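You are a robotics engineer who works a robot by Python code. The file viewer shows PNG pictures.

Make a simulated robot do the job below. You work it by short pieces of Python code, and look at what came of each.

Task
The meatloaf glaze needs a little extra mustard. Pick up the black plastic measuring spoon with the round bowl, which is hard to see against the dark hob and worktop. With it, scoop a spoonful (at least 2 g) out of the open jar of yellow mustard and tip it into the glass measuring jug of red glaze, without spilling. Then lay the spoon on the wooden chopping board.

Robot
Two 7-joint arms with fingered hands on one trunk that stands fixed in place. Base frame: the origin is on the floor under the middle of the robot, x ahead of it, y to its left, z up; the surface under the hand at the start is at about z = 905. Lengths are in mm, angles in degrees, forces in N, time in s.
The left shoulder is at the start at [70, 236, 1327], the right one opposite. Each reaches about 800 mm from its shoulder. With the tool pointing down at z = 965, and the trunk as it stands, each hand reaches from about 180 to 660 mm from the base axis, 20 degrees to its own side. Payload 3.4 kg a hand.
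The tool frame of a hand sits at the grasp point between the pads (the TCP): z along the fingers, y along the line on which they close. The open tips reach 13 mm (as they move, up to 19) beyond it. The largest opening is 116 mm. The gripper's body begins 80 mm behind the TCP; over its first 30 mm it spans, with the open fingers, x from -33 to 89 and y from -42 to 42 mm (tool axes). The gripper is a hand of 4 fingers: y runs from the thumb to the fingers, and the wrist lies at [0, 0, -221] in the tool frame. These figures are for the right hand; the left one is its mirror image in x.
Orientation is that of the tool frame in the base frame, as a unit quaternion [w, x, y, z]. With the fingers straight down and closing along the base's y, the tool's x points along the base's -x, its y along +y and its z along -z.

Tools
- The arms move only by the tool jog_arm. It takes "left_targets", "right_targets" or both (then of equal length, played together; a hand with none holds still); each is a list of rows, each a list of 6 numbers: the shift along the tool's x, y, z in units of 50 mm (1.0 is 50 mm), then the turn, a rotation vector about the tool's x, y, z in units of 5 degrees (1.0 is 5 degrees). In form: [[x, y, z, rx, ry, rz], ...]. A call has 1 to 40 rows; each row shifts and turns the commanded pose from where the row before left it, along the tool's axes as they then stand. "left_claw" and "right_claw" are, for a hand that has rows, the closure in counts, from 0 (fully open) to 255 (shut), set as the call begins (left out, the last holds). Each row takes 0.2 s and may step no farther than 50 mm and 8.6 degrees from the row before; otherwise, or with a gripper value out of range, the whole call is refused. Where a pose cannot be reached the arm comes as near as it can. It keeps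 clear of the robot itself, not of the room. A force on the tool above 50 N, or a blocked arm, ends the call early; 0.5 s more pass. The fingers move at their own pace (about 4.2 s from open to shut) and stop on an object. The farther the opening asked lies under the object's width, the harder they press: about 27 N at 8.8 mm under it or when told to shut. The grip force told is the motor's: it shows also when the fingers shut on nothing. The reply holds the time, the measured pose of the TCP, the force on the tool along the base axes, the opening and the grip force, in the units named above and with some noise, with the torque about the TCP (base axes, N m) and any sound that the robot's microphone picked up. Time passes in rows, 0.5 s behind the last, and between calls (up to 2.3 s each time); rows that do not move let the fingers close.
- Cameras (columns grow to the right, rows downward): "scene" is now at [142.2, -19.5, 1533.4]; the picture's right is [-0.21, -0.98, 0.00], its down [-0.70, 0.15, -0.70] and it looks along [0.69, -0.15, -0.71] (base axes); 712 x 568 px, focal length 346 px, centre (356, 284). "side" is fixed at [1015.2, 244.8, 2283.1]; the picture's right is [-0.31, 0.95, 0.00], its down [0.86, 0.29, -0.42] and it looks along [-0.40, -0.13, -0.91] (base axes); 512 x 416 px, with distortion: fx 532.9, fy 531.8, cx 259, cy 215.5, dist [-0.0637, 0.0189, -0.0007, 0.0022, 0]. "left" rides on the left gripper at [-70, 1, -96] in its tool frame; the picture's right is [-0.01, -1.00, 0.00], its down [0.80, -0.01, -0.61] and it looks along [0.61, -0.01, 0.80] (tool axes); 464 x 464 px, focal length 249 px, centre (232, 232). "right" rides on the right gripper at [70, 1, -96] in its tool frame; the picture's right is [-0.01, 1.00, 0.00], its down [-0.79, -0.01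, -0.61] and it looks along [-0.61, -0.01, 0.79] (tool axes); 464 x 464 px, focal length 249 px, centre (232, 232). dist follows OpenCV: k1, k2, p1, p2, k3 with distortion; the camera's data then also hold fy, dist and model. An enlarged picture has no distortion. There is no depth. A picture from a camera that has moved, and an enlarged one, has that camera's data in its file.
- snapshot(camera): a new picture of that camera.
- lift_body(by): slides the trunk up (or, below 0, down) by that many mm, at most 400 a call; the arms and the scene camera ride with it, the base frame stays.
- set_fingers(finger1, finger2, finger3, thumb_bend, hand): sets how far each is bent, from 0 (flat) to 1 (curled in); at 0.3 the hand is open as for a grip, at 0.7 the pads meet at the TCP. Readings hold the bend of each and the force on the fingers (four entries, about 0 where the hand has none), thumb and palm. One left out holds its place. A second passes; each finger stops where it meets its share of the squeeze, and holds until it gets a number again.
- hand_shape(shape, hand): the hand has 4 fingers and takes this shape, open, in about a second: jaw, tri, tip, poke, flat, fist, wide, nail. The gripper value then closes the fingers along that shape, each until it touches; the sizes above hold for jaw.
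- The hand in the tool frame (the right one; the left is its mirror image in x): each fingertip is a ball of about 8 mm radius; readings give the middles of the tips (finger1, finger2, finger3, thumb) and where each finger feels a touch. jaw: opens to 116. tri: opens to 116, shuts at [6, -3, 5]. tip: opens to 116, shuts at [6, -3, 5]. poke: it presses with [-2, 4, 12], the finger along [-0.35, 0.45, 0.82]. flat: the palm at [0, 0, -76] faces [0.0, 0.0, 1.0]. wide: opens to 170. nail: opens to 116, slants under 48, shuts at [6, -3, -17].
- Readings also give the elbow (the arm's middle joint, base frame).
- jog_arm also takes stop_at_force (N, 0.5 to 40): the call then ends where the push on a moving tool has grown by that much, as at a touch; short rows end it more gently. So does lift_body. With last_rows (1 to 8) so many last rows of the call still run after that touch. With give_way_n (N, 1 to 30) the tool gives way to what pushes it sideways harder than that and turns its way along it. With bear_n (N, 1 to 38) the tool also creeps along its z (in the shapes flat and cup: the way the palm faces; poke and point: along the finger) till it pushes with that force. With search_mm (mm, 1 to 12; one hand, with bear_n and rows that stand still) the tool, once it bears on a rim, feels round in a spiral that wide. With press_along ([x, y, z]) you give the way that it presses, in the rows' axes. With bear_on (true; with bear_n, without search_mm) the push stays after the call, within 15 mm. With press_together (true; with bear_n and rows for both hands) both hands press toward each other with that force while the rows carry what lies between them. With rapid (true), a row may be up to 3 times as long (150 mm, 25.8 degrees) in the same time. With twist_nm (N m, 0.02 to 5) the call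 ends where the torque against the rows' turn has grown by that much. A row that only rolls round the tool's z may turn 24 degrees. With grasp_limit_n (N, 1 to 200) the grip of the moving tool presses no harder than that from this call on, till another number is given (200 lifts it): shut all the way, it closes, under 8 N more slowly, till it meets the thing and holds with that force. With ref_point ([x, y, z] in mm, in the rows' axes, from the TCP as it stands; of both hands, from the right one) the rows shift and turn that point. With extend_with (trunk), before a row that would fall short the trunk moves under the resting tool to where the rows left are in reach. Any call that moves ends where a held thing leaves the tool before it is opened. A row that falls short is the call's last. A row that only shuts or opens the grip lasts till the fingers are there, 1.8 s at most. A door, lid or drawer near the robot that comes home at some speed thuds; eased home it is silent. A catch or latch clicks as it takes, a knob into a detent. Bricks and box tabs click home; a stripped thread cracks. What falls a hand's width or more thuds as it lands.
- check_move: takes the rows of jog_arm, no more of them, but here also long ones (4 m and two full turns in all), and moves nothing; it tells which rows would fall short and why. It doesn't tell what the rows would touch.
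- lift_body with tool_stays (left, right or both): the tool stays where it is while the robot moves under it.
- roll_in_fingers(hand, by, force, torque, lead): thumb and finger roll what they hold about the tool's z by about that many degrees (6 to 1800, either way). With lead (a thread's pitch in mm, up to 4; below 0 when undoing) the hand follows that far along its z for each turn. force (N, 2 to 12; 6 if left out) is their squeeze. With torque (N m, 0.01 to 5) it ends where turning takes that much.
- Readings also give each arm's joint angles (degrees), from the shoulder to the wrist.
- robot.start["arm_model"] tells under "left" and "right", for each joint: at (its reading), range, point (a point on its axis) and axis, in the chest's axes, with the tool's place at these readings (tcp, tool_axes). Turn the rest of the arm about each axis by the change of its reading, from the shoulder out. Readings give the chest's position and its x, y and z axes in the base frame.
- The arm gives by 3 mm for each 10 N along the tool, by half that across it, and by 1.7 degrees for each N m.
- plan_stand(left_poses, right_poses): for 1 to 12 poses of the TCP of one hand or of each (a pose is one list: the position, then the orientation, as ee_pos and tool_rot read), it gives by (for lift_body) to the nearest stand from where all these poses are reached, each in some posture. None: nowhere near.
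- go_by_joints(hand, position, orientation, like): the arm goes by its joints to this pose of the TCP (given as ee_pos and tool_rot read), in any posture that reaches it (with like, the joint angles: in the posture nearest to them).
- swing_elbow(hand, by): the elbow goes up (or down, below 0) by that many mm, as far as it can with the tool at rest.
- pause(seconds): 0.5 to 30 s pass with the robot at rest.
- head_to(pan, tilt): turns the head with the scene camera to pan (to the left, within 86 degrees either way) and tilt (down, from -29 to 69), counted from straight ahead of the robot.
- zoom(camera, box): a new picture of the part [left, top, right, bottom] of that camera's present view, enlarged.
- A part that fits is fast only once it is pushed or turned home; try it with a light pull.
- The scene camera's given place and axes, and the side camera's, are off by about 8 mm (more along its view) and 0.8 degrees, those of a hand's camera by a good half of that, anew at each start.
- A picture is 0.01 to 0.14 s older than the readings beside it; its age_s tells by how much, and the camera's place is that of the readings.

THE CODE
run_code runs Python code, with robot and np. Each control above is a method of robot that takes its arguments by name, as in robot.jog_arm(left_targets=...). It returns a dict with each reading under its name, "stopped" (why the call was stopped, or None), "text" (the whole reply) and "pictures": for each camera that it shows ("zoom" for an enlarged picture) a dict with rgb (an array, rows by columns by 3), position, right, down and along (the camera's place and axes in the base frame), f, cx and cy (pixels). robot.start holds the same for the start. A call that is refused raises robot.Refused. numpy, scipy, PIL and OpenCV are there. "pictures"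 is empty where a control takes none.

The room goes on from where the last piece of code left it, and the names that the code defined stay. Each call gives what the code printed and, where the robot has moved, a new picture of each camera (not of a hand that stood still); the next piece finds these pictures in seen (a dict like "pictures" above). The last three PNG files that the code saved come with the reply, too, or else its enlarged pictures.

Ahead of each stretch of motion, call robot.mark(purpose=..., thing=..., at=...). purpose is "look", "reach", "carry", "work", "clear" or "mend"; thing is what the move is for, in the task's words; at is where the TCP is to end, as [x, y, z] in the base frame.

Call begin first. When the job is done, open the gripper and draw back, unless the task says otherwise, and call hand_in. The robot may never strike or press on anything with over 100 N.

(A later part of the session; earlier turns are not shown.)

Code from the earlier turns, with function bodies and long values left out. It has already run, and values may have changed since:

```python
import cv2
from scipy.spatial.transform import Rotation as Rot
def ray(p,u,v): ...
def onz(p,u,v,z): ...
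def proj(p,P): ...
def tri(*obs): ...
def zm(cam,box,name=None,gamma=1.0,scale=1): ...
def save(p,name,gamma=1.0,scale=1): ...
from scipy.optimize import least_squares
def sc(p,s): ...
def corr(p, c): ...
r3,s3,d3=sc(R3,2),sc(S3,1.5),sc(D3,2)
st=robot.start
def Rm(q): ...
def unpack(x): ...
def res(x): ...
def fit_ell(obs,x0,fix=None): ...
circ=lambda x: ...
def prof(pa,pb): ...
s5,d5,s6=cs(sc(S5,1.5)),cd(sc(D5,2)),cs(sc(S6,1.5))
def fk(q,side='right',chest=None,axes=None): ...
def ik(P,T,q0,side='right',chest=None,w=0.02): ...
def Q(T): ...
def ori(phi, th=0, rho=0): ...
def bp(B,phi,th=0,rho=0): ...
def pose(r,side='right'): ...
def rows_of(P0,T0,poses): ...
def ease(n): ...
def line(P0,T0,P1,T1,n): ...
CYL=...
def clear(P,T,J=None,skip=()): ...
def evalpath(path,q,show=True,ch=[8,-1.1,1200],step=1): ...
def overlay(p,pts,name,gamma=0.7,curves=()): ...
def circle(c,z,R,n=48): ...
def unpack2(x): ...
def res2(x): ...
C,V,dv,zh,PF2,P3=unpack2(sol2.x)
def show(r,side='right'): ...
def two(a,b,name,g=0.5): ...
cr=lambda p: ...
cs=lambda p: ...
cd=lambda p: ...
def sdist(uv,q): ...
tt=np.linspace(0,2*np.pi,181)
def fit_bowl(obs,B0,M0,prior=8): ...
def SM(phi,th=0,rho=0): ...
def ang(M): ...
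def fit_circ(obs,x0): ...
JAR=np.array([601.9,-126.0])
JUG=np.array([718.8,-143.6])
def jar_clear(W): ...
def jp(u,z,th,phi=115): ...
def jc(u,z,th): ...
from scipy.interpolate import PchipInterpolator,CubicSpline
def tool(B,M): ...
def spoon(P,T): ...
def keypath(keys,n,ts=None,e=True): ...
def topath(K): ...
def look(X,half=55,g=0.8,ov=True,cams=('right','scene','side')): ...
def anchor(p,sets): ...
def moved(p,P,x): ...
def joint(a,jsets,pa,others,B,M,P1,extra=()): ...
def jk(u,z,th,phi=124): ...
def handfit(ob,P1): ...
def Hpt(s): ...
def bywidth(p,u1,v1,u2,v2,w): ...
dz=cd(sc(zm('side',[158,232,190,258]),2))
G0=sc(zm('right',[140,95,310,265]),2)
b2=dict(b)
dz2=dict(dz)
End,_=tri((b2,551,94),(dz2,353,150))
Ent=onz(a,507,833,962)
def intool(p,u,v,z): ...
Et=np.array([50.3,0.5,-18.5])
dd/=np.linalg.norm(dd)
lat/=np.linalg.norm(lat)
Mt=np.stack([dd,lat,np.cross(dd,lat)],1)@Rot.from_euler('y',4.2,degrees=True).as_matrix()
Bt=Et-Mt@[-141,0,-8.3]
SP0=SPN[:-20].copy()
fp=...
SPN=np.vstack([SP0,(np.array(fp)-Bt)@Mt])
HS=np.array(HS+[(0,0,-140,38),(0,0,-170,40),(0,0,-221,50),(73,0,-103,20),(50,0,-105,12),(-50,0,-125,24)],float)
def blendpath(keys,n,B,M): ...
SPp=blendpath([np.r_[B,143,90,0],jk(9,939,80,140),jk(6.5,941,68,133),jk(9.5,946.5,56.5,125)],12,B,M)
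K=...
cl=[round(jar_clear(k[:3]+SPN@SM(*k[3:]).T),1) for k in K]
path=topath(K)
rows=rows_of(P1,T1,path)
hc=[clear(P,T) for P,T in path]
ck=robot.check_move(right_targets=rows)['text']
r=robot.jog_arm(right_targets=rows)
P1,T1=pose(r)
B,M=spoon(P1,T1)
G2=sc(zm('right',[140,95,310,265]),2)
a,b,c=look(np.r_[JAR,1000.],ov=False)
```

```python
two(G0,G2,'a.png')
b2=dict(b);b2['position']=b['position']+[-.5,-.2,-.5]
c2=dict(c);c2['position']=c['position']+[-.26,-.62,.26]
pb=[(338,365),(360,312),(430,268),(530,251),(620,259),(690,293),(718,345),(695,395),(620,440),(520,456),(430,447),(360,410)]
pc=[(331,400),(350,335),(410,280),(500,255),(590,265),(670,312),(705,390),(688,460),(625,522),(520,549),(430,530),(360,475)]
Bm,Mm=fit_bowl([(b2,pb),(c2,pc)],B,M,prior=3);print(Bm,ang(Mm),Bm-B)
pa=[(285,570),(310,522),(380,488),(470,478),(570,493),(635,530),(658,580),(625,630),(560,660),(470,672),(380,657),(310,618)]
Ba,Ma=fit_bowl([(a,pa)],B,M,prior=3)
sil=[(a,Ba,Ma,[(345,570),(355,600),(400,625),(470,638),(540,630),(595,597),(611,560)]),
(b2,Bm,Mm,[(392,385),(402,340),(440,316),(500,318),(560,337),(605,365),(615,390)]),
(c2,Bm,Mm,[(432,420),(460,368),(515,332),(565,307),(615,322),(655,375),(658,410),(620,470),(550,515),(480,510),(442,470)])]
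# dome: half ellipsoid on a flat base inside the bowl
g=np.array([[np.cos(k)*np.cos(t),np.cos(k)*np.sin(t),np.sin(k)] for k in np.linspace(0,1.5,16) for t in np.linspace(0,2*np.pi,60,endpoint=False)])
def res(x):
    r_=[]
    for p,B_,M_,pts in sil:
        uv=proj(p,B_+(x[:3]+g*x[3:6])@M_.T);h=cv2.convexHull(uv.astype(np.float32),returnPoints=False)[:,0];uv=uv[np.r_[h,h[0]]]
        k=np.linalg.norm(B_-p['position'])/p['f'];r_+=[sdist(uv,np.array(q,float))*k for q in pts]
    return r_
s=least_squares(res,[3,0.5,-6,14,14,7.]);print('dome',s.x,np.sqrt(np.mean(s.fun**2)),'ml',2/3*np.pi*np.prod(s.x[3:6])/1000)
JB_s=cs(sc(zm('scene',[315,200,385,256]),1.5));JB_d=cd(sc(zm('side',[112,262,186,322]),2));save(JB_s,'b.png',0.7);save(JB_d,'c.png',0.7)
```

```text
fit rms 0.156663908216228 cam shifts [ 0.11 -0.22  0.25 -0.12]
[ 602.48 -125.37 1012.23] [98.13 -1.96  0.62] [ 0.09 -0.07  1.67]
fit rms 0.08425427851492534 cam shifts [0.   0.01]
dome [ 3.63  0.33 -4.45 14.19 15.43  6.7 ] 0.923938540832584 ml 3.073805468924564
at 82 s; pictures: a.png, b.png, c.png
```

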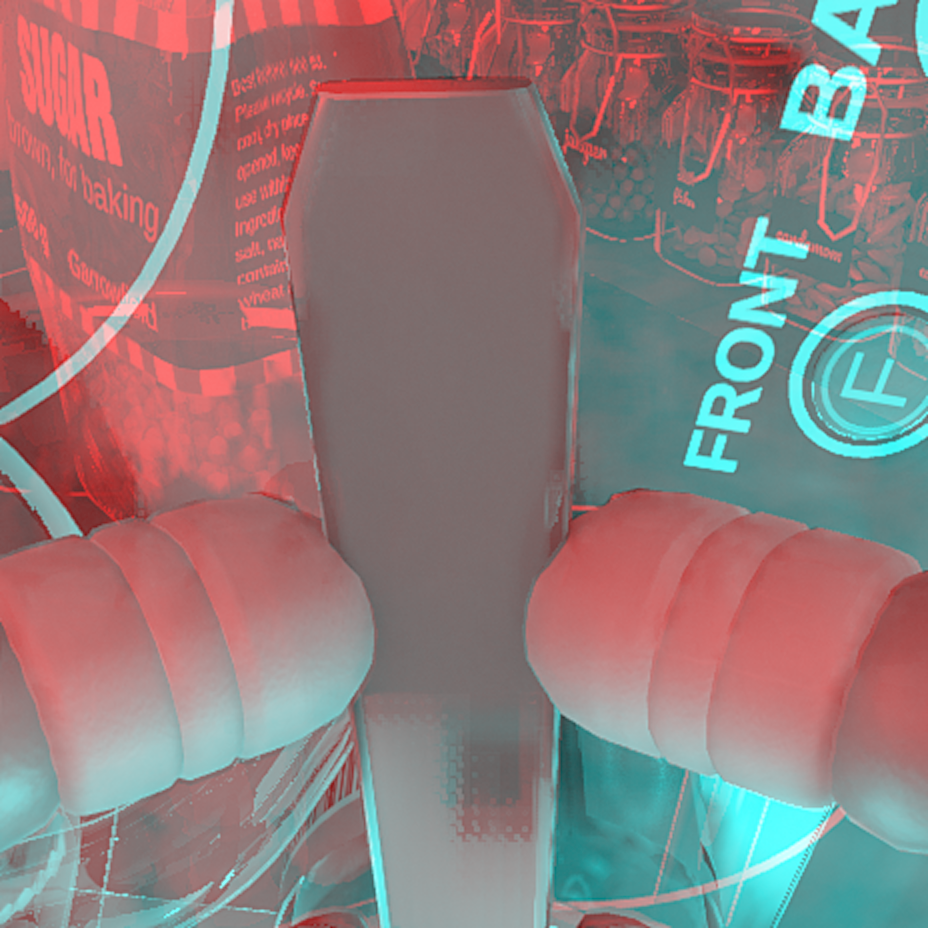

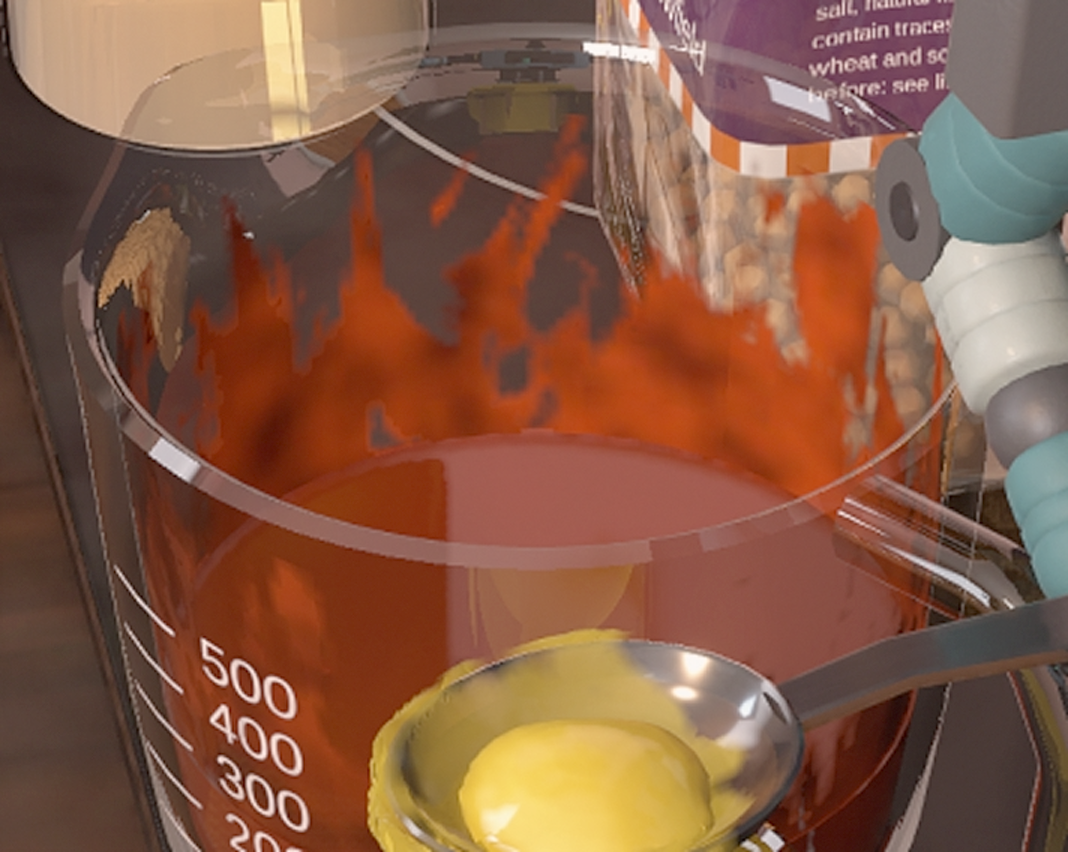

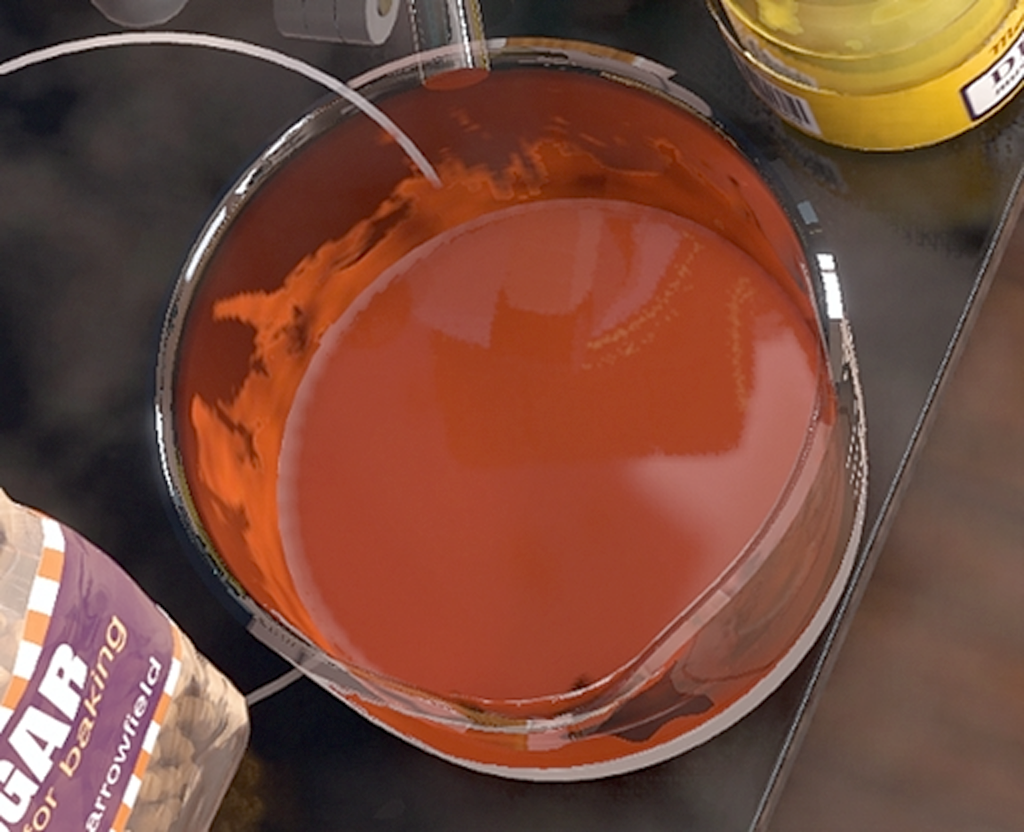

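```python
Bt=T1.T@(Bm-P1);Mt=Mt@Rot.from_euler('y',-1.2,degrees=True).as_matrix();B,M=spoon(P1,T1);print(Bt,ang(M))
CYL.update({'jar':(601.9,-126,34,968),'jarneck':(601.9,-126,28,985),'jug':(718.8,-143.6,64,996),'jugh':(640,-192,14,980),'jugh2':(658,-181,12,990)})
q0=np.array(r['right_joint angles'])
Kc=keypath([np.r_[B,ang(M)],[625,-127,1022,78,0,0],[670,-136,1025,36,0,3],[706,-144,1025,2,2,10]],22)
qc=evalpath(topath(Kc),q0,ch=r['chest position'],step=3)
for keys in ([[710,-143,1025,-8,14,52],[714,-142,1022,-8,32,85],[716,-141,1022,-4,45,118]],
             [[710,-143,1025,-10,16,50],[714,-142,1020,-14,38,80],[716,-141,1015,-14,58,120]],
             [[710,-143,1025,-6,12,55],[714,-142,1025,-4,26,90],[716,-141,1027,2,36,118]]):
    print(keys)
    Kt=keypath([Kc[-1]]+keys,18)
    evalpath(topath(Kt),qc,ch=r['chest position'],step=2)
    print(robot.check_move(right_targets=rows_of(P1,T1,topath(Kc)+topath(Kt)))['text'])
```

```text
[-90.96   2.52 -17.51] [101.65  -1.33   0.15]
   0 [ 621. -213.  988.] tilt 5 [ 89.  23. -87.  45. -88.  90.  12.] 0.0 ('jugh2', 14.4) 555
   3 [ 616. -215.  993.] tilt 4 [ 90.  26. -87.  50. -88.  90.  22.] 0.0 ('jugh2', 20.6) 547
   6 [ 607. -215.  999.] tilt 3 [ 90.  29. -88.  57. -89.  90.  41.] 0.0 ('jugh', 27.3) 535
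   9 [ 599. -207. 1001.] tilt 3 [ 90.  31. -88.  61. -89.  90.  63.] 0.0 ('jugh', 29.6) 526
   12 [ 597. -191. 1002.] tilt 4 [ 90.  29. -87.  62. -88.  90.  85.] 0.0 ('jarneck', 29.4) 525
   15 [ 602. -169. 1003.] tilt 6 [ 90.  26. -87.  58. -87.  89. 103.] 0.0 ('jarneck', 26.8) 532
   18 [ 611. -152. 1005.] tilt 9 [ 90.  23. -86.  54. -85.  88. 115.] 0.0 ('jug', 25.7) 541
   21 [ 615. -144. 1006.] tilt 10 [ 90.  22. -85.  51. -85.  88. 119.] 0.0 ('jug', 22.6) 545
[[710, -143, 1025, -8, 14, 52], [714, -142, 1022, -8, 32, 85], [716, -141, 1022, -4, 45, 118]]
   0 [ 615. -143. 1006.] tilt 11 [ 89.  22. -85.  51. -84.  87. 119.] 0.0 ('jug', 22.5) 545
   2 [ 616. -136. 1009.] tilt 18 [ 88.  23. -82.  51. -80.  86. 120.] 0.0 ('jug', 22.4) 546
   4 [ 618. -125. 1016.] tilt 31 [ 84.  26. -76.  49. -73.  83. 120.] 0.0 ('jug', 23.3) 548
   6 [ 621. -115. 1028.] tilt 48 [ 78.  28. -68.  48. -63.  80. 120.] 0.0 ('jugh2', 22.3) 551
   8 [ 627. -111. 1045.] tilt 65 [ 72.  27. -61.  42. -52.  80. 118.] 0.0 ('jugh2', 20.0) 560
   10 [ 638. -109. 1063.] tilt 81 [ 66.  27. -53.  41. -42.  77. 122.] 0.0 ('jarneck', 20.0) 561
   12 [ 648. -110. 1078.] tilt 94 [ 57.  29. -47.  48. -33.  67. 126.] 0.0 ('jarneck', 22.8) 550
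   14 [ 656. -114. 1087.] tilt 102 [ 51.  29. -41.  54. -27.  59. 127.] 0.0 ('jarneck', 28.9) 540
   16 [ 660. -116. 1092.] tilt 106 [ 47.  29. -38.  58. -24.  54. 126.] 0.0 ('jugh', 21.9) 532
   17 [ 661. -117. 1092.] tilt 107 [ 46.  29. -38.  59. -24.  53. 126.] 0.0 ('jugh', 20.8) 531
every row is in reach
right fingertips at the last pose, as now bent (base frame): [[647.0, -137.0, 1108.0], [673.0, -140.0, 1080.0], [659.0, -128.0, 1066.0], [633.0, -124.0, 1093.0]]
[[710, -143, 1025, -10, 16, 50], [714, -142, 1020, -14, 38, 80], [716, -141, 1015, -14, 58, 120]]
   0 [ 615. -143. 1006.] tilt 11 [ 89.  22. -85.  51. -84.  87. 119.] 0.0 ('jug', 22.6) 545
   2 [ 616. -136. 1010.] tilt 19 [ 88.  23. -81.  50. -80.  86. 120.] 0.0 ('jug', 22.7) 547
   4 [ 618. -123. 1018.] tilt 33 [ 84.  25. -75.  48. -72.  84. 121.] 0.0 ('jug', 24.5) 551
   6 [ 623. -112. 1034.] tilt 49 [ 78.  27. -68.  46. -62.  80. 123.] 0.0 ('jugh2', 25.3) 554
   8 [ 634. -104. 1054.] tilt 67 [ 72.  28. -60.  43. -51.  77. 127.] 0.0 ('jarneck', 27.5) 558
   10 [ 649. -103. 1073.] tilt 82 [ 65.  29. -53.  47. -41.  69. 134.] 0.0 ('jarneck', 29.0) 552
   12 [ 664. -105. 1086.] tilt 93 [ 55.  32. -47.  58. -34.  54. 139.] 0.0 ('jarneck', 35.8) 533
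   14 [ 676. -109. 1093.] tilt 99 [ 47.  33. -42.  68. -29.  39. 141.] 0.0 ('jugh', 29.3) 512
   16 [ 682. -112. 1096.] tilt 102 [ 42.  32. -39.  73. -27.  29. 140.] 0.0 ('jugh', 23.8) 499
   17 [ 683. -112. 1097.] tilt 102 [ 42.  32. -38.  74. -27.  28. 140.] 0.0 ('jugh', 23.3) 497
every row is in reach
right fingertips at the last pose, as now bent (base frame): [[669.0, -131.0, 1114.0], [687.0, -137.0, 1081.0], [673.0, -121.0, 1071.0], [654.0, -115.0, 1103.0]]
[[710, -143, 1025, -6, 12, 55], [714, -142, 1025, -4, 26, 90], [716, -141, 1027, 2, 36, 118]]
   0 [ 615. -143. 1006.] tilt 11 [ 89.  22. -85.  51. -84.  87. 119.] 0.0 ('jug', 22.5) 545
   2 [ 616. -137. 1008.] tilt 18 [ 88.  24. -82.  51. -80.  86. 119.] 0.0 ('jug', 22.1) 546
   4 [ 617. -127. 1014.] tilt 31 [ 84.  26. -76.  50. -73.  83. 119.] 0.0 ('jug', 22.2) 547
   6 [ 620. -118. 1024.] tilt 47 [ 78.  29. -68.  48. -63.  80. 116.] 0.0 ('jugh2', 19.2) 550
   8 [ 624. -114. 1039.] tilt 65 [ 71.  28. -60.  43. -52.  79. 113.] 0.0 ('jugh2', 14.1) 558
   10 [ 631. -113. 1056.] tilt 82 [ 66.  26. -53.  38. -41.  80. 113.] 0.0 ('jarneck', 15.1) 564
   12 [ 638. -115. 1070.] tilt 95 [ 59.  26. -46.  39. -33.  76. 114.] 0.0 ('jarneck', 12.8) 563
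   14 [ 644. -119. 1081.] tilt 105 [ 54.  25. -41.  42. -26.  73. 116.] 0.0 ('jarneck', 18.2) 560
   16 [ 648. -122. 1087.] tilt 110 [ 51.  24. -39.  44. -23.  70. 117.] 0.0 ('jugh', 22.3) 557
   17 [ 648. -123. 1088.] tilt 110 [ 51.  24. -38.  44. -22.  70. 117.] 0.0 ('jugh', 21.3) 557
every row is in reach
right fingertips at the last pose, as now bent (base frame): [[634.0, -144.0, 1101.0], [664.0, -145.0, 1077.0], [651.0, -134.0, 1061.0], [621.0, -133.0, 1084.0]]
at 82 s; pictures: scene, side
```

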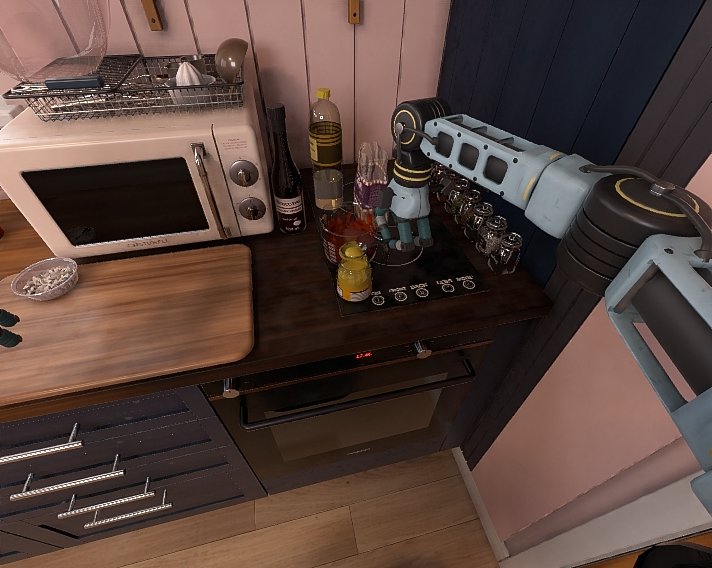

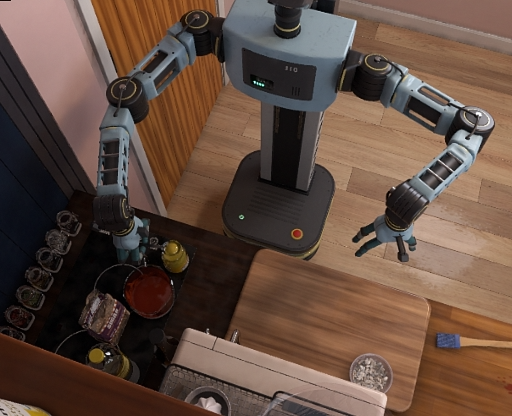

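```python
def trap(n,ramp=5):
    v=np.minimum(1,np.minimum(np.arange(n)+.5,n-np.arange(n)-.5)/ramp);return np.cumsum(v)/v.sum()
def keypath2(keys,n,ramp=5):
    K=np.array(keys,float);ts=np.r_[0,np.cumsum(np.linalg.norm(np.diff(K*[1,1,1,1.5,1.5,1.5],axis=0),axis=1))]
    return PchipInterpolator(ts/ts[-1],K)(np.minimum(1,trap(n,ramp)))
K=keypath2([np.r_[B,ang(M)],[627,-128,1021,78,0,0],[675,-137,1023,38,0,2],[707,-144,1022,3,2,12],[713,-142,1020,-8,14,52],[716,-141,1016,-8,32,85],[717,-140,1014,-5,45,118]],40)
path=topath(K);rows=rows_of(P1,T1,path);print(np.linalg.norm(np.array(rows)[:,3:],axis=1).max()*5)
hc=[clear(P,T) for P,T in path];print(min(hc,key=lambda h:h[1]));assert min(h[1] for h in hc)>11
ck=robot.check_move(right_targets=rows)['text'];assert ck.startswith('every row'),ck
robot.mark(purpose='work',thing='spoonful of mustard into the glass measuring jug of red glaze',at=[float(v) for v in path[-1][0]])
r=robot.jog_arm(right_targets=rows);show(r)
P1,T1=pose(r);B,M=spoon(P1,T1);print(B,ang(M))
a,b,c=look(np.r_[JUG,990.],half=75,ov=False)
```

```text
8.254248392418726
('jugh', 12.8)
stopped: None t 90.1
  ee_pos [663.0, -116.9, 1082.6]
  tool_rot [-0.154, 0.374, 0.462, 0.789]
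  force [0.2, -0.6, -0.4]
  mean force None
  torque [0.01, 0.01, -0.02]
  grip_width 9.2
  grasp_force 7.6
  bend [0.72, 0.73, 0.73, 0.48]
  finger forces [7.4, 5.7, 6.0, 0.0, 7.4, 0.1]
  fingertips [[18.2, 12.3, -17.8], [-18.3, 12.3, -18.3], [-19.1, -11.2, -17.8], [19.5, -12.5, -18.6]]
  touch [[18.6, 6.4, -17.4], [-17.7, 5.8, -18.0], [-17.6, -4.8, -17.9], [18.5, -7.5, -18.2]]
  joint angles [44.1, 28.4, -36.8, 60.0, -23.8, 51.8, 125.0]
  elbow [258.7, -351.8, 1045.2]
  chest [4.4, 0.6, 1206.0]
[ 717.82 -142.35 1012.36] [ -5.05  44.9  118.1 ]
at 91 s; pictures: scene, right, side, a.png, b.png, c.png
```

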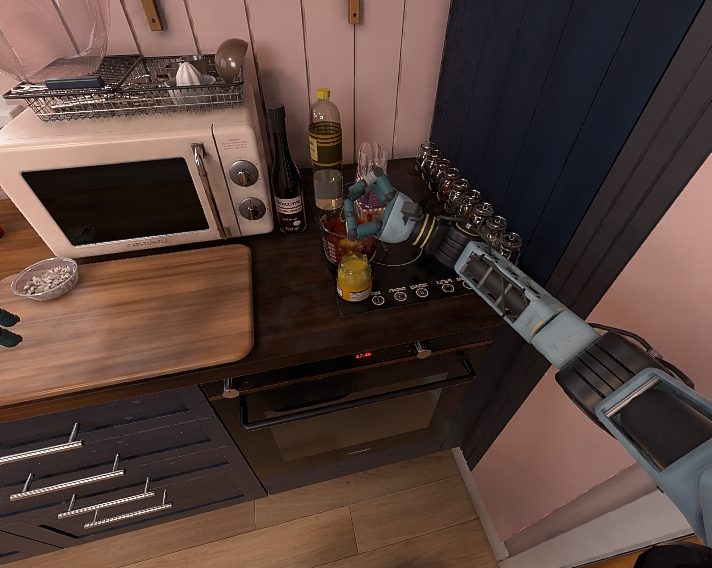

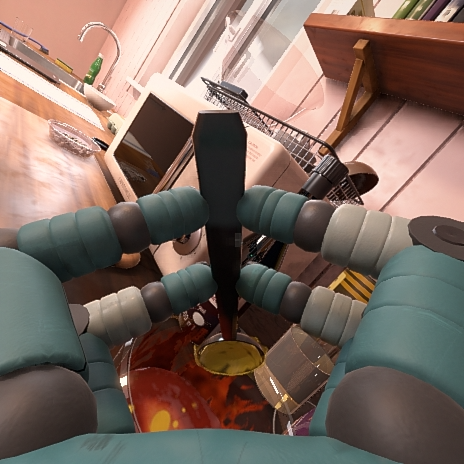

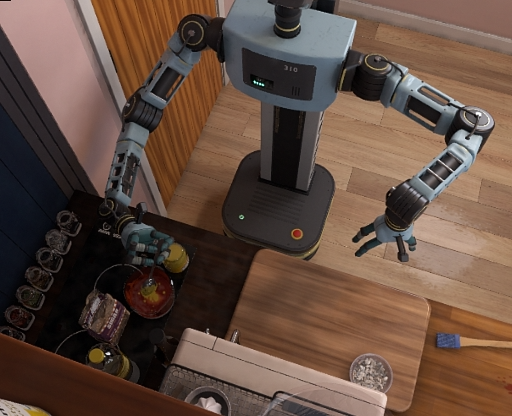

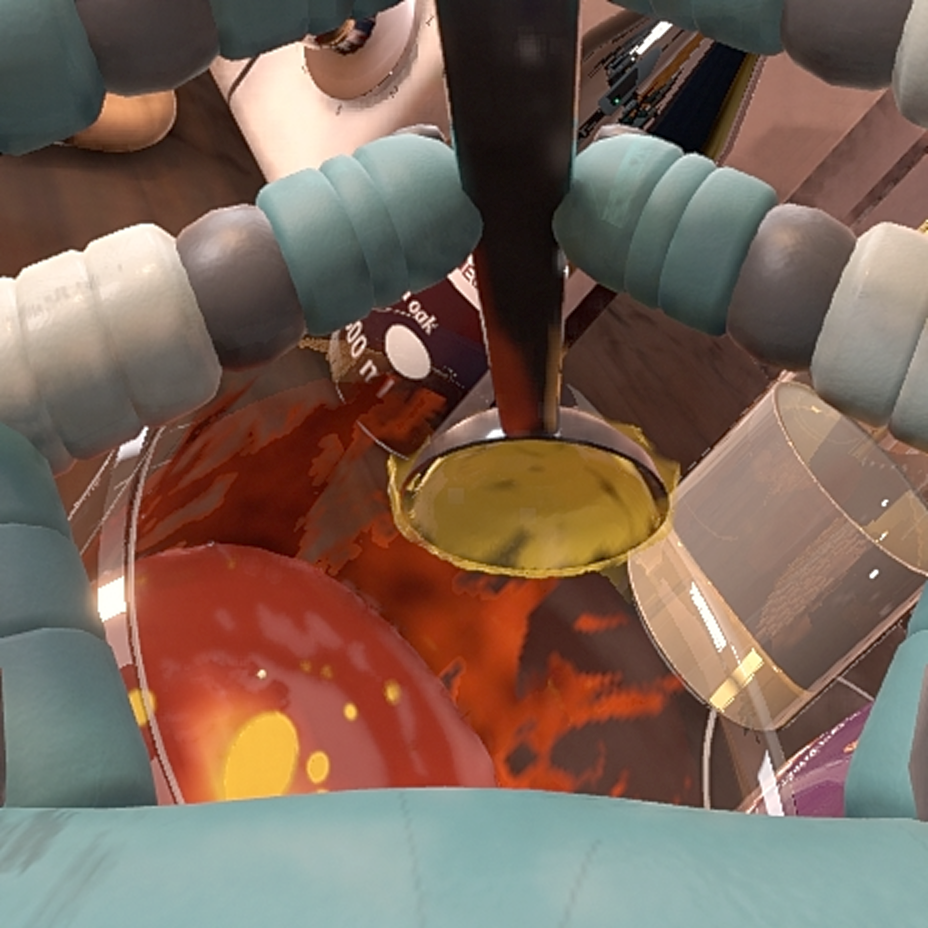

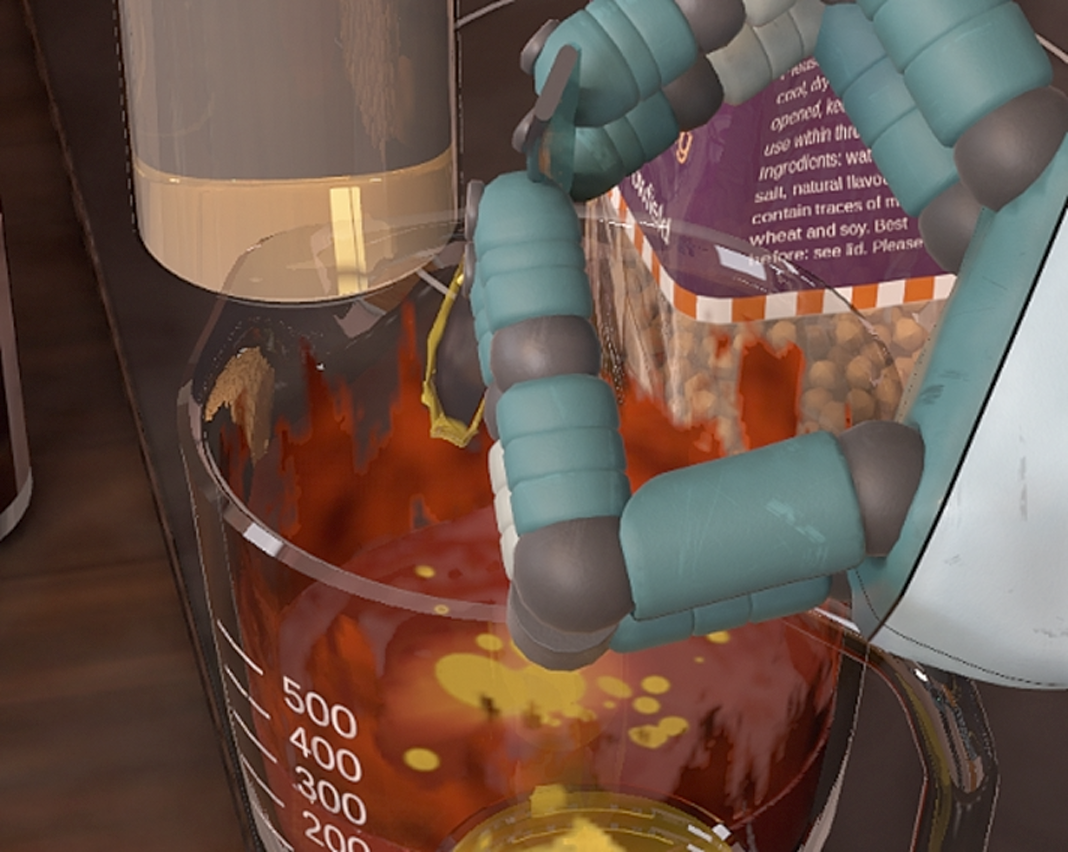

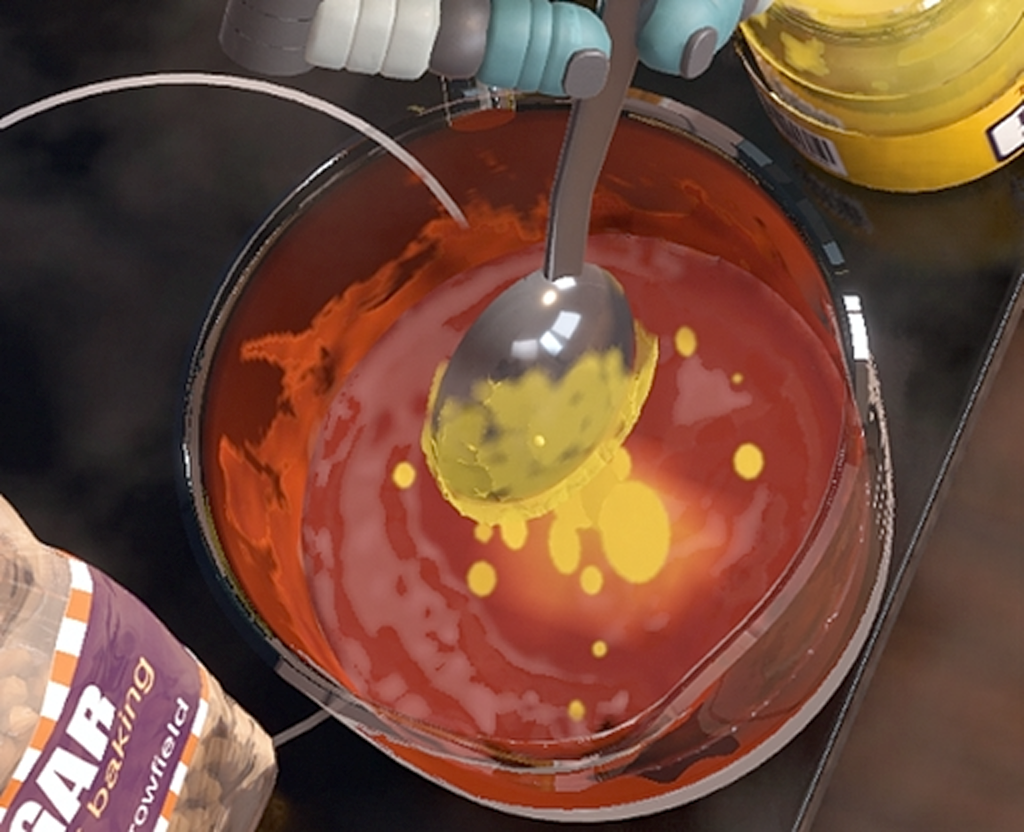

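```python
r=robot.pause(seconds=2)
JA_d=cd(sc(zm('side',[112,262,186,322]),2));save(JA_d,'a.png',0.7)
JA_s=cs(sc(zm('scene',[315,200,385,256]),1.5));save(JA_s,'b.png',0.7)
JJ=cs(sc(zm('scene',[320,250,390,306]),1.5));save(JJ,'c.png',0.9)
```

```text
at 95 s; pictures: scene, side, a.png, b.png, c.png
```

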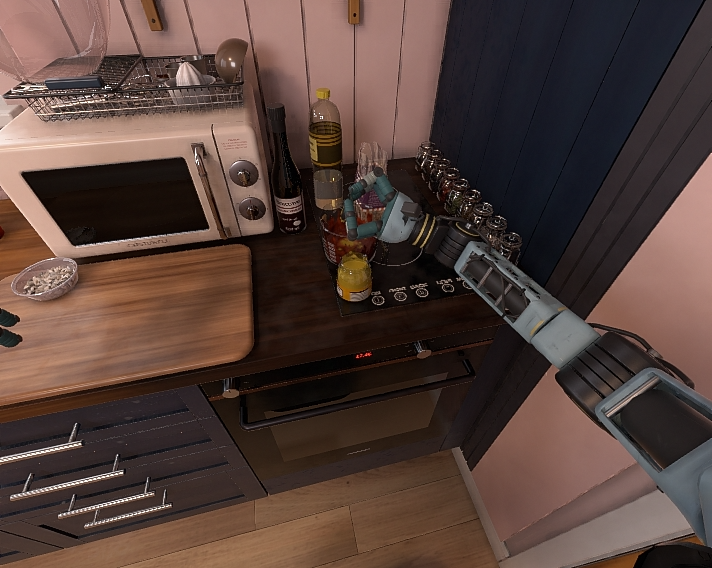

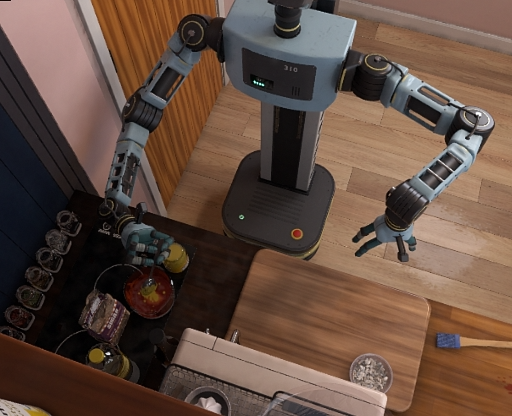

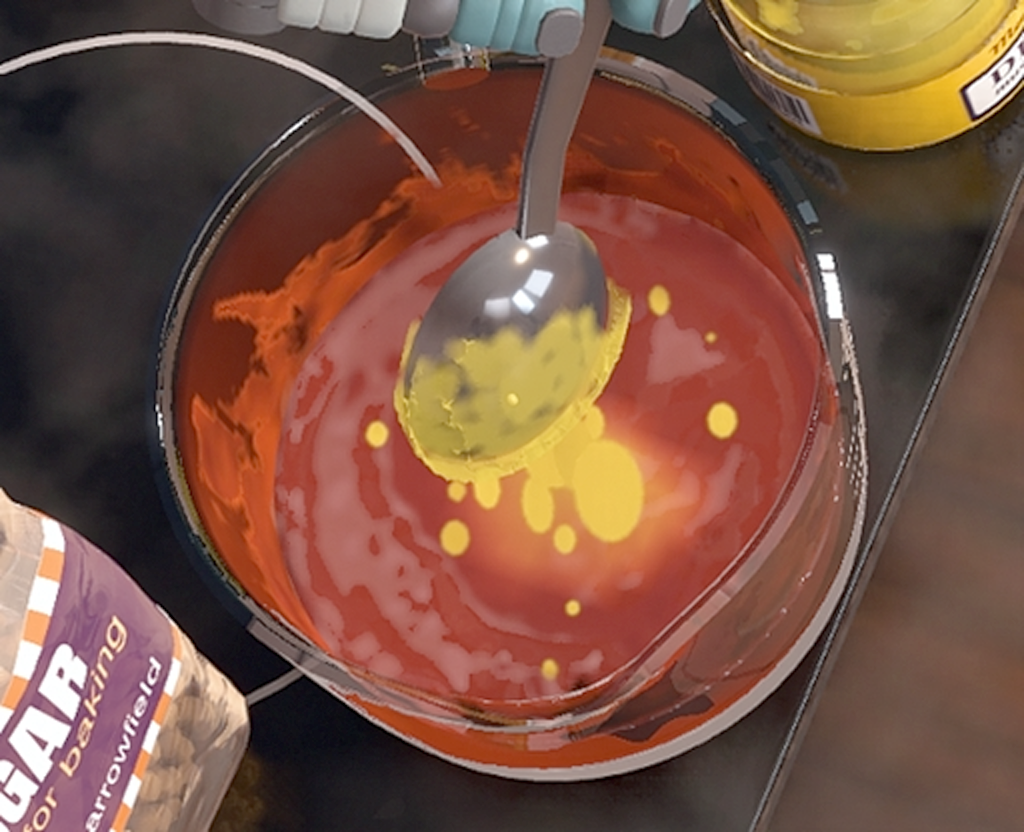

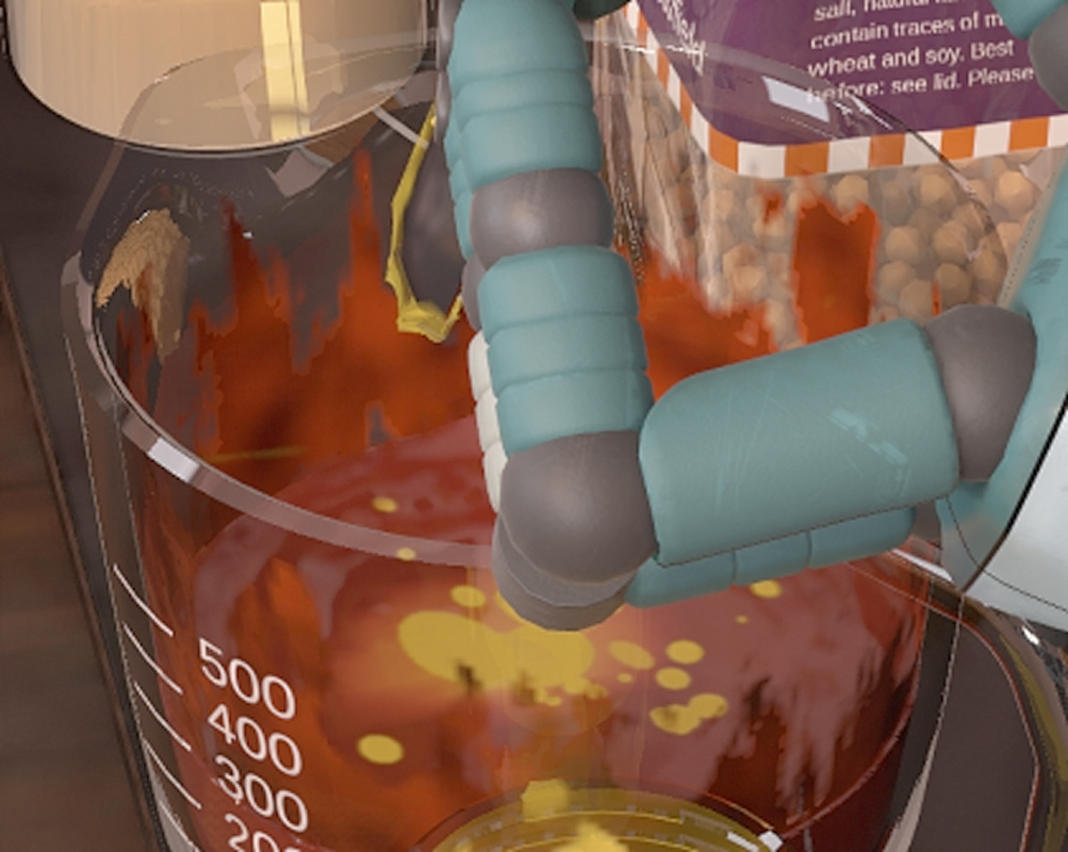

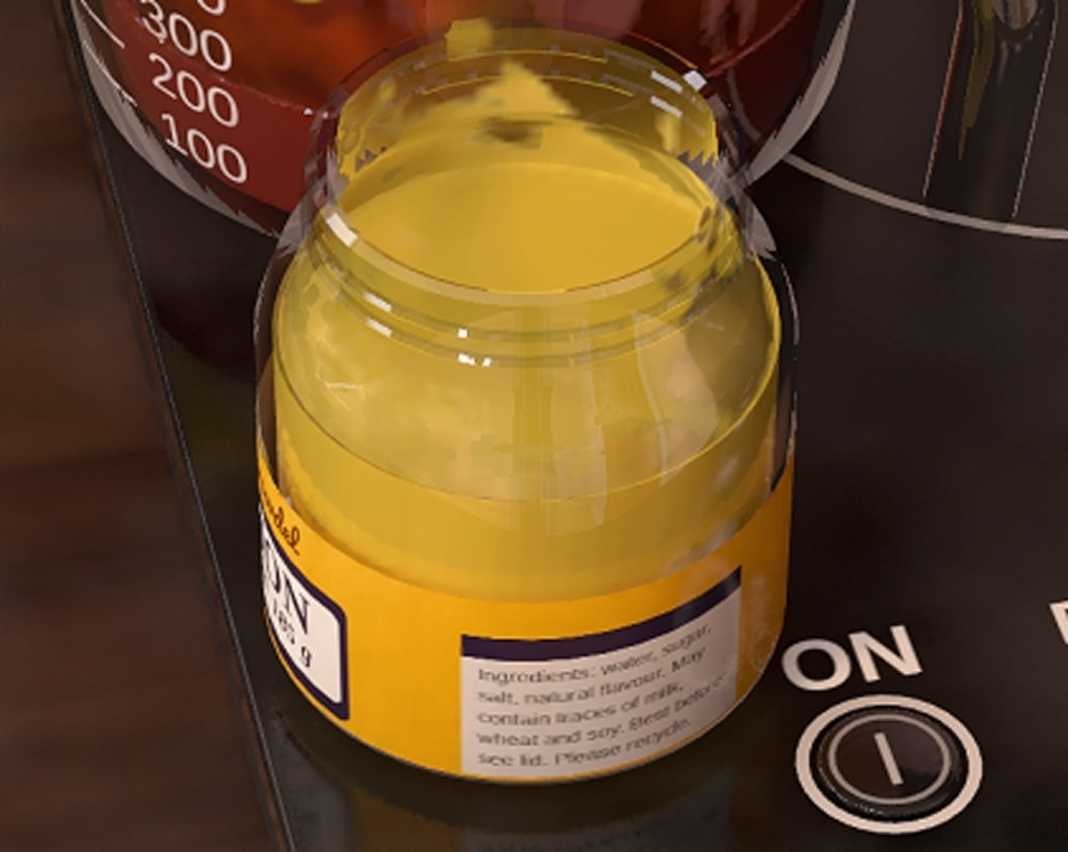

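```python
def zdiff(p,rimpts,levpts):
    q=anchor(p,[((985,24),rimpts)])
    def res(x):
        uv=proj(q,np.stack([JAR[0]+31.35*np.cos(tt),JAR[1]+31.35*np.sin(tt),x[0]+0*tt],1));return [sdist(uv,np.array(w,float)) for w in levpts]
    return least_squares(res,[961.]).x[0]
def colprof(p,u,v0,v1):
    g=p['rgb'][v0:v1,u-12:u+12].astype(float).mean((1,2));return g
for p,u,rg in((s3,520,[(350,382),(508,528)]),(JJ,535,[(282,314),(492,512)])):
    for v0,v1 in rg: print(v0,colprof(p,u,v0,v1).round(0))
z0=zdiff(corr(s3,V['s']),[(380,310),(450,350),(520,360),(600,343),(670,293)],[(400,497),(520,518),(640,490)])
z1=zdiff(JJ,[(380,247),(450,281),(530,292),(610,281),(680,243)],[(400,477),(535,502),(660,476)])
print(z0,z1,'ml',(z0-z1)*np.pi*31.35**2/1000)
P1,T1=pose(r);B,M=spoon(P1,T1)
for Bq,phi,th,rho in [([585,205,935],58,3,-8),([595,190,935],50,2,-6),([605,180,935],45,2,-5),([615,165,935],35,2,-3),([570,215,935],66,3,-11),([620,150,935],25,1,0)]:
    P,T=tool(Bq,SM(phi,th,rho));q,e=ik(P,T,np.array([84,-15,-90,42,-108,84,85.]),chest=r['chest position']);print(Bq,phi,P,q.round(0),round(e,1),'end',np.array(Bq)+SM(phi,th,rho)@[-141,0,-11])
```

```text
350 [141. 140. 140. 140. 140. 140. 142. 148. 147. 133. 110. 101. 113. 134.
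 147. 151. 151. 151. 150. 149. 149. 149. 151. 150. 142. 131. 119. 115.
 118. 120. 120. 120.]
508 [152. 152. 152. 152. 151. 150. 155. 156. 149. 133. 123. 129. 142. 152.
 152. 151. 148. 146. 143. 142.]
282 [134. 133. 133. 133. 133. 133. 132. 131. 135. 142. 149. 148. 139. 133.
 132. 135. 136. 136. 135. 136. 136. 135. 134. 130. 125. 119. 116. 116.
 117. 118. 118. 117.]
492 [127. 127. 127. 126. 126. 126. 126. 125. 124. 123. 122. 121. 121. 121.
 120. 120. 120. 120. 120. 119.]
anchor [-0.59 -0.17 -0.46] 0.06461854327027775
anchor [-0.59  0.31 -0.71] 0.12168087480204753
960.1716252515963 957.6101974897499 ml 7.908735938580729
[585, 205, 935] 58 [540.49 125.64 917.47] [  81.  -22.  -90.   33. -106.   82.   89.] 12.7 end [511.38  84.29 931.5 ]
[595, 190, 935] 50 [539.49 118.35 915.75] [  81.  -22.  -90.   31. -104.   82.   95.] 8.7 end [505.06  81.02 928.99]
[605, 180, 935] 45 [543.18 113.73 915.7 ] [  81.  -22.  -90.   30. -102.   82.   98.] 9.3 end [505.77  79.41 928.97]
[615, 165, 935] 35 [542.16 111.12 915.6 ] [  81.  -22.  -90.   28. -100.   83.  107.] 8.8 end [499.59  83.48 928.94]
[570, 215, 935] 66 [538.04 129.76 917.73] [  80.  -22.  -90.   36. -109.   82.   84.] 8.9 end [514.42  85.   931.6 ]
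[620, 150, 935] 25 [538.72 110.81 913.93] [ 81. -22. -90.  27. -98.  82. 115.] 3.2 end [492.06  90.34 926.46]
at 95 s; pictures: none, as the robot has not moved
```

```python
out=[]
for phi in(10,25,40,55,70,85):
    for rho in(0,-5,-10,-14,-18,-22):
        M_=SM(phi,3,rho);Bq=np.array([514,101,931.])-M_@[-141,0,-11]
        P,T=tool(Bq,M_);q,e=ik(P,T,np.array([84,-15,-90,42,-108,84,85.]),chest=r['chest position'])
        if e<0.5: print(phi,rho,Bq.round(0),P.round(0),q.round(0))
def toboard(Bq,phi,th,rho,n=40):
    K=keypath2([np.r_[B,ang(M)],[716,-141,1018,-8,32,85],[713,-141,1023,-8,14,52],[700,-135,1028,3,2,14],[655,-50,1032,22,0,0],[Bq[0]+22,120,1005,phi-18,1,rho*.8],[Bq[0],Bq[1],Bq[2],phi,th,rho]],n)
    return K
K=toboard([556,236,948],72,3.5,-18)
path=topath(K);rows=rows_of(P1,T1,path);print(np.linalg.norm(np.array(rows)[:,3:],axis=1).max()*5)
evalpath(path,np.array(r['right_joint angles']),ch=r['chest position'],step=4)
print(robot.check_move(right_targets=rows)['text'])
```

```text
85 -18 [523. 242. 934.] [523. 151. 918.] [  81.  -21.  -95.   46. -112.   78.   75.]
85 -22 [522. 242. 934.] [524. 151. 918.] [  82.  -19.  -97.   51. -115.   77.   79.]
13.544450581585144
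   0 [ 663. -117. 1082.] tilt 106 [ 46.  28. -38.  57. -24.  54. 125.] 0.0 ('jugh', 13.9) 535
   4 [ 646. -109. 1068.] tilt 89 [ 61.  27. -49.  43. -37.  72. 124.] 0.0 ('jarneck', 15.8) 558
   8 [ 625. -112. 1029.] tilt 51 [ 77.  27. -66.  45. -61.  80. 119.] 0.0 ('jugh2', 17.8) 556
   12 [ 607. -136. 1009.] tilt 12 [ 89.  23. -84.  55. -84.  87. 119.] 0.0 ('jarneck', 26.9) 538
   16 [ 581. -102. 1009.] tilt 4 [ 91.  21. -88.  65. -89.  89. 118.] 0.0 ('jarneck', 30.1) 518
   20 [ 559.  -59. 1008.] tilt 5 [ 93.  16. -90.  70. -93.  90. 115.] 0.0 ('jarneck', 47.6) 506
   24 [ 541.  -15. 1000.] tilt 10 [ 93.   9. -93.  72. -96.  90. 112.] 0.0 ('jarneck', 72.7) 500
   28 [531.  33. 988.] tilt 14 [ 93.   1. -95.  69. -99.  88. 107.] 0.0 ('top', 81.9) 508
   32 [530.  85. 968.] tilt 16 [  91.  -10.  -97.   59. -102.   85.   98.] 0.0 ('top', 62.1) 531
   36 [534. 134. 940.] tilt 18 [  82.  -22.  -90.   42. -115.   84.   85.] 2.4 ('top', 34.1) 563
   39 [536. 147. 932.] tilt 18 [  81.  -22.  -90.   43. -116.   82.   84.] 10.6 ('top', 26.3) 573
right hand would fall short: row 38, 39, 40 (row 38: joint 2 at its end (1 is at the shoulder); short by 6.0 mm and 1.0 degrees; no clear posture reaches the last pose from here; it does with the tool turned by [14.0, -4.0, 5.0] degrees about the base axes; with extend_with the robot looks for a place from which the rows are in reach)
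right fingertips at the last pose, as now bent (base frame): [[511.0, 136.0, 946.0], [523.0, 172.0, 947.0], [544.0, 165.0, 954.0], [534.0, 128.0, 954.0]]
at 95 s; pictures: scene, side
```

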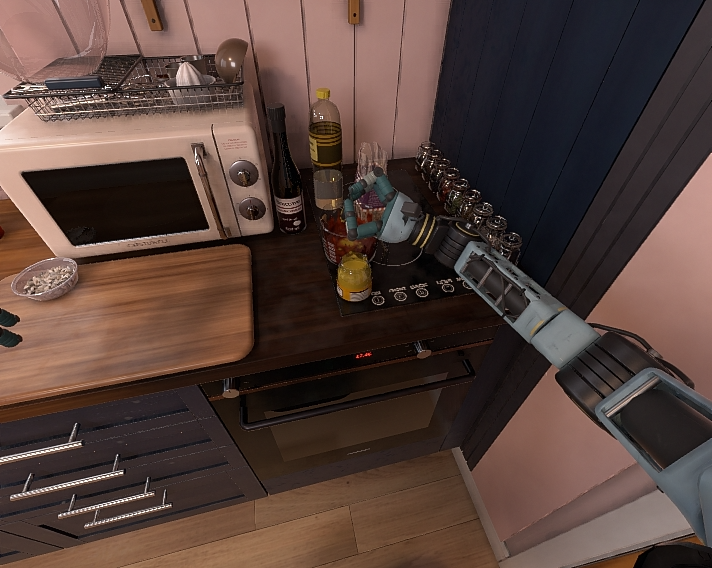

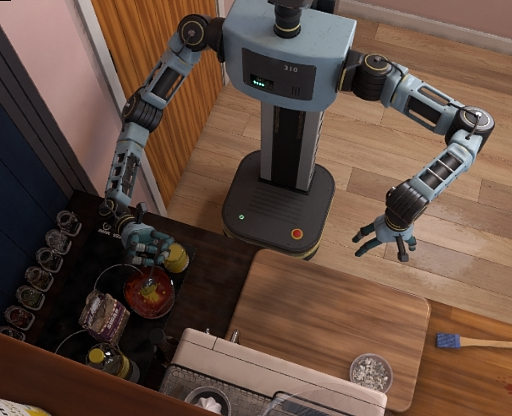

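```python
for phi,E in((0,[508,110]),(8,[508,104]),(15,[508,100]),(25,[510,98])):
    for th in(0,3):
        for rho in(6,10,14,18,22):
            M_=SM(phi,th,rho);Bq=np.r_[E,931.]-M_@[-141,0,-11]
            P,T=tool(Bq,M_);q,e=ik(P,T,np.array([84,-15,-85,42,-90,84,110.]),chest=r['chest position'])
            if e<0.5: print(phi,th,rho,Bq.round(0),P.round(0),q.round(0))
print('microwave handle',tri((s5,540,208),(d5,160,515)),tri((cs(st['pictures']['scene']),221,191),(d5,148,465)))
```

```text
0 0 10 [649. 108. 942.] [559. 111. 919.] [ 81. -17. -88.  30. -94.  76. 137.]
0 0 14 [649. 107. 942.] [559. 112. 919.] [ 80. -12. -86.  38. -94.  73. 139.]
0 0 18 [649. 107. 941.] [559. 112. 920.] [ 79.  -8. -85.  43. -93.  70. 140.]
0 0 22 [649. 106. 941.] [559. 113. 920.] [ 77.  -4. -83.  47. -93.  68. 140.]
0 3 14 [649. 107. 934.] [558. 112. 917.] [ 80. -16. -85.  28. -91.  75. 134.]
0 3 18 [649. 107. 934.] [558. 112. 917.] [ 79. -11. -84.  35. -91.  73. 136.]
0 3 22 [649. 106. 934.] [558. 113. 917.] [ 77.  -7. -82.  41. -90.  70. 136.]
8 0 10 [648. 122. 942.] [559. 112. 919.] [ 81. -19. -87.  25. -93.  76. 126.]
8 0 14 [648. 121. 942.] [558. 113. 919.] [ 80. -14. -85.  32. -92.  74. 128.]
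8 0 18 [648. 120. 941.] [558. 114. 920.] [ 79. -10. -84.  37. -91.  72. 128.]
8 0 22 [648. 120. 941.] [558. 114. 920.] [ 77.  -7. -82.  40. -90.  70. 127.]
8 3 18 [648. 120. 934.] [558. 113. 917.] [ 79. -16. -83.  25. -89.  75. 122.]
8 3 22 [649. 120. 934.] [558. 114. 917.] [ 78. -12. -81.  31. -87.  73. 123.]
15 0 14 [645. 134. 942.] [557. 115. 919.] [ 80. -18. -85.  25. -90.  76. 117.]
15 0 18 [645. 133. 941.] [557. 116. 920.] [ 79. -14. -83.  29. -89.  74. 117.]
15 0 22 [645. 133. 941.] [557. 116. 920.] [ 78. -11. -81.  32. -88.  73. 116.]
15 3 22 [646. 133. 934.] [556. 116. 917.] [ 79. -21. -80.  13. -85.  76. 107.]
microwave handle (array([767.34, 118.07, 958.39]), [1.4, 1.4]) (array([ 787.48,  110.45, 1169.64]), [12.7, 12.7])
at 95 s; pictures: none, as the robot has not moved
```

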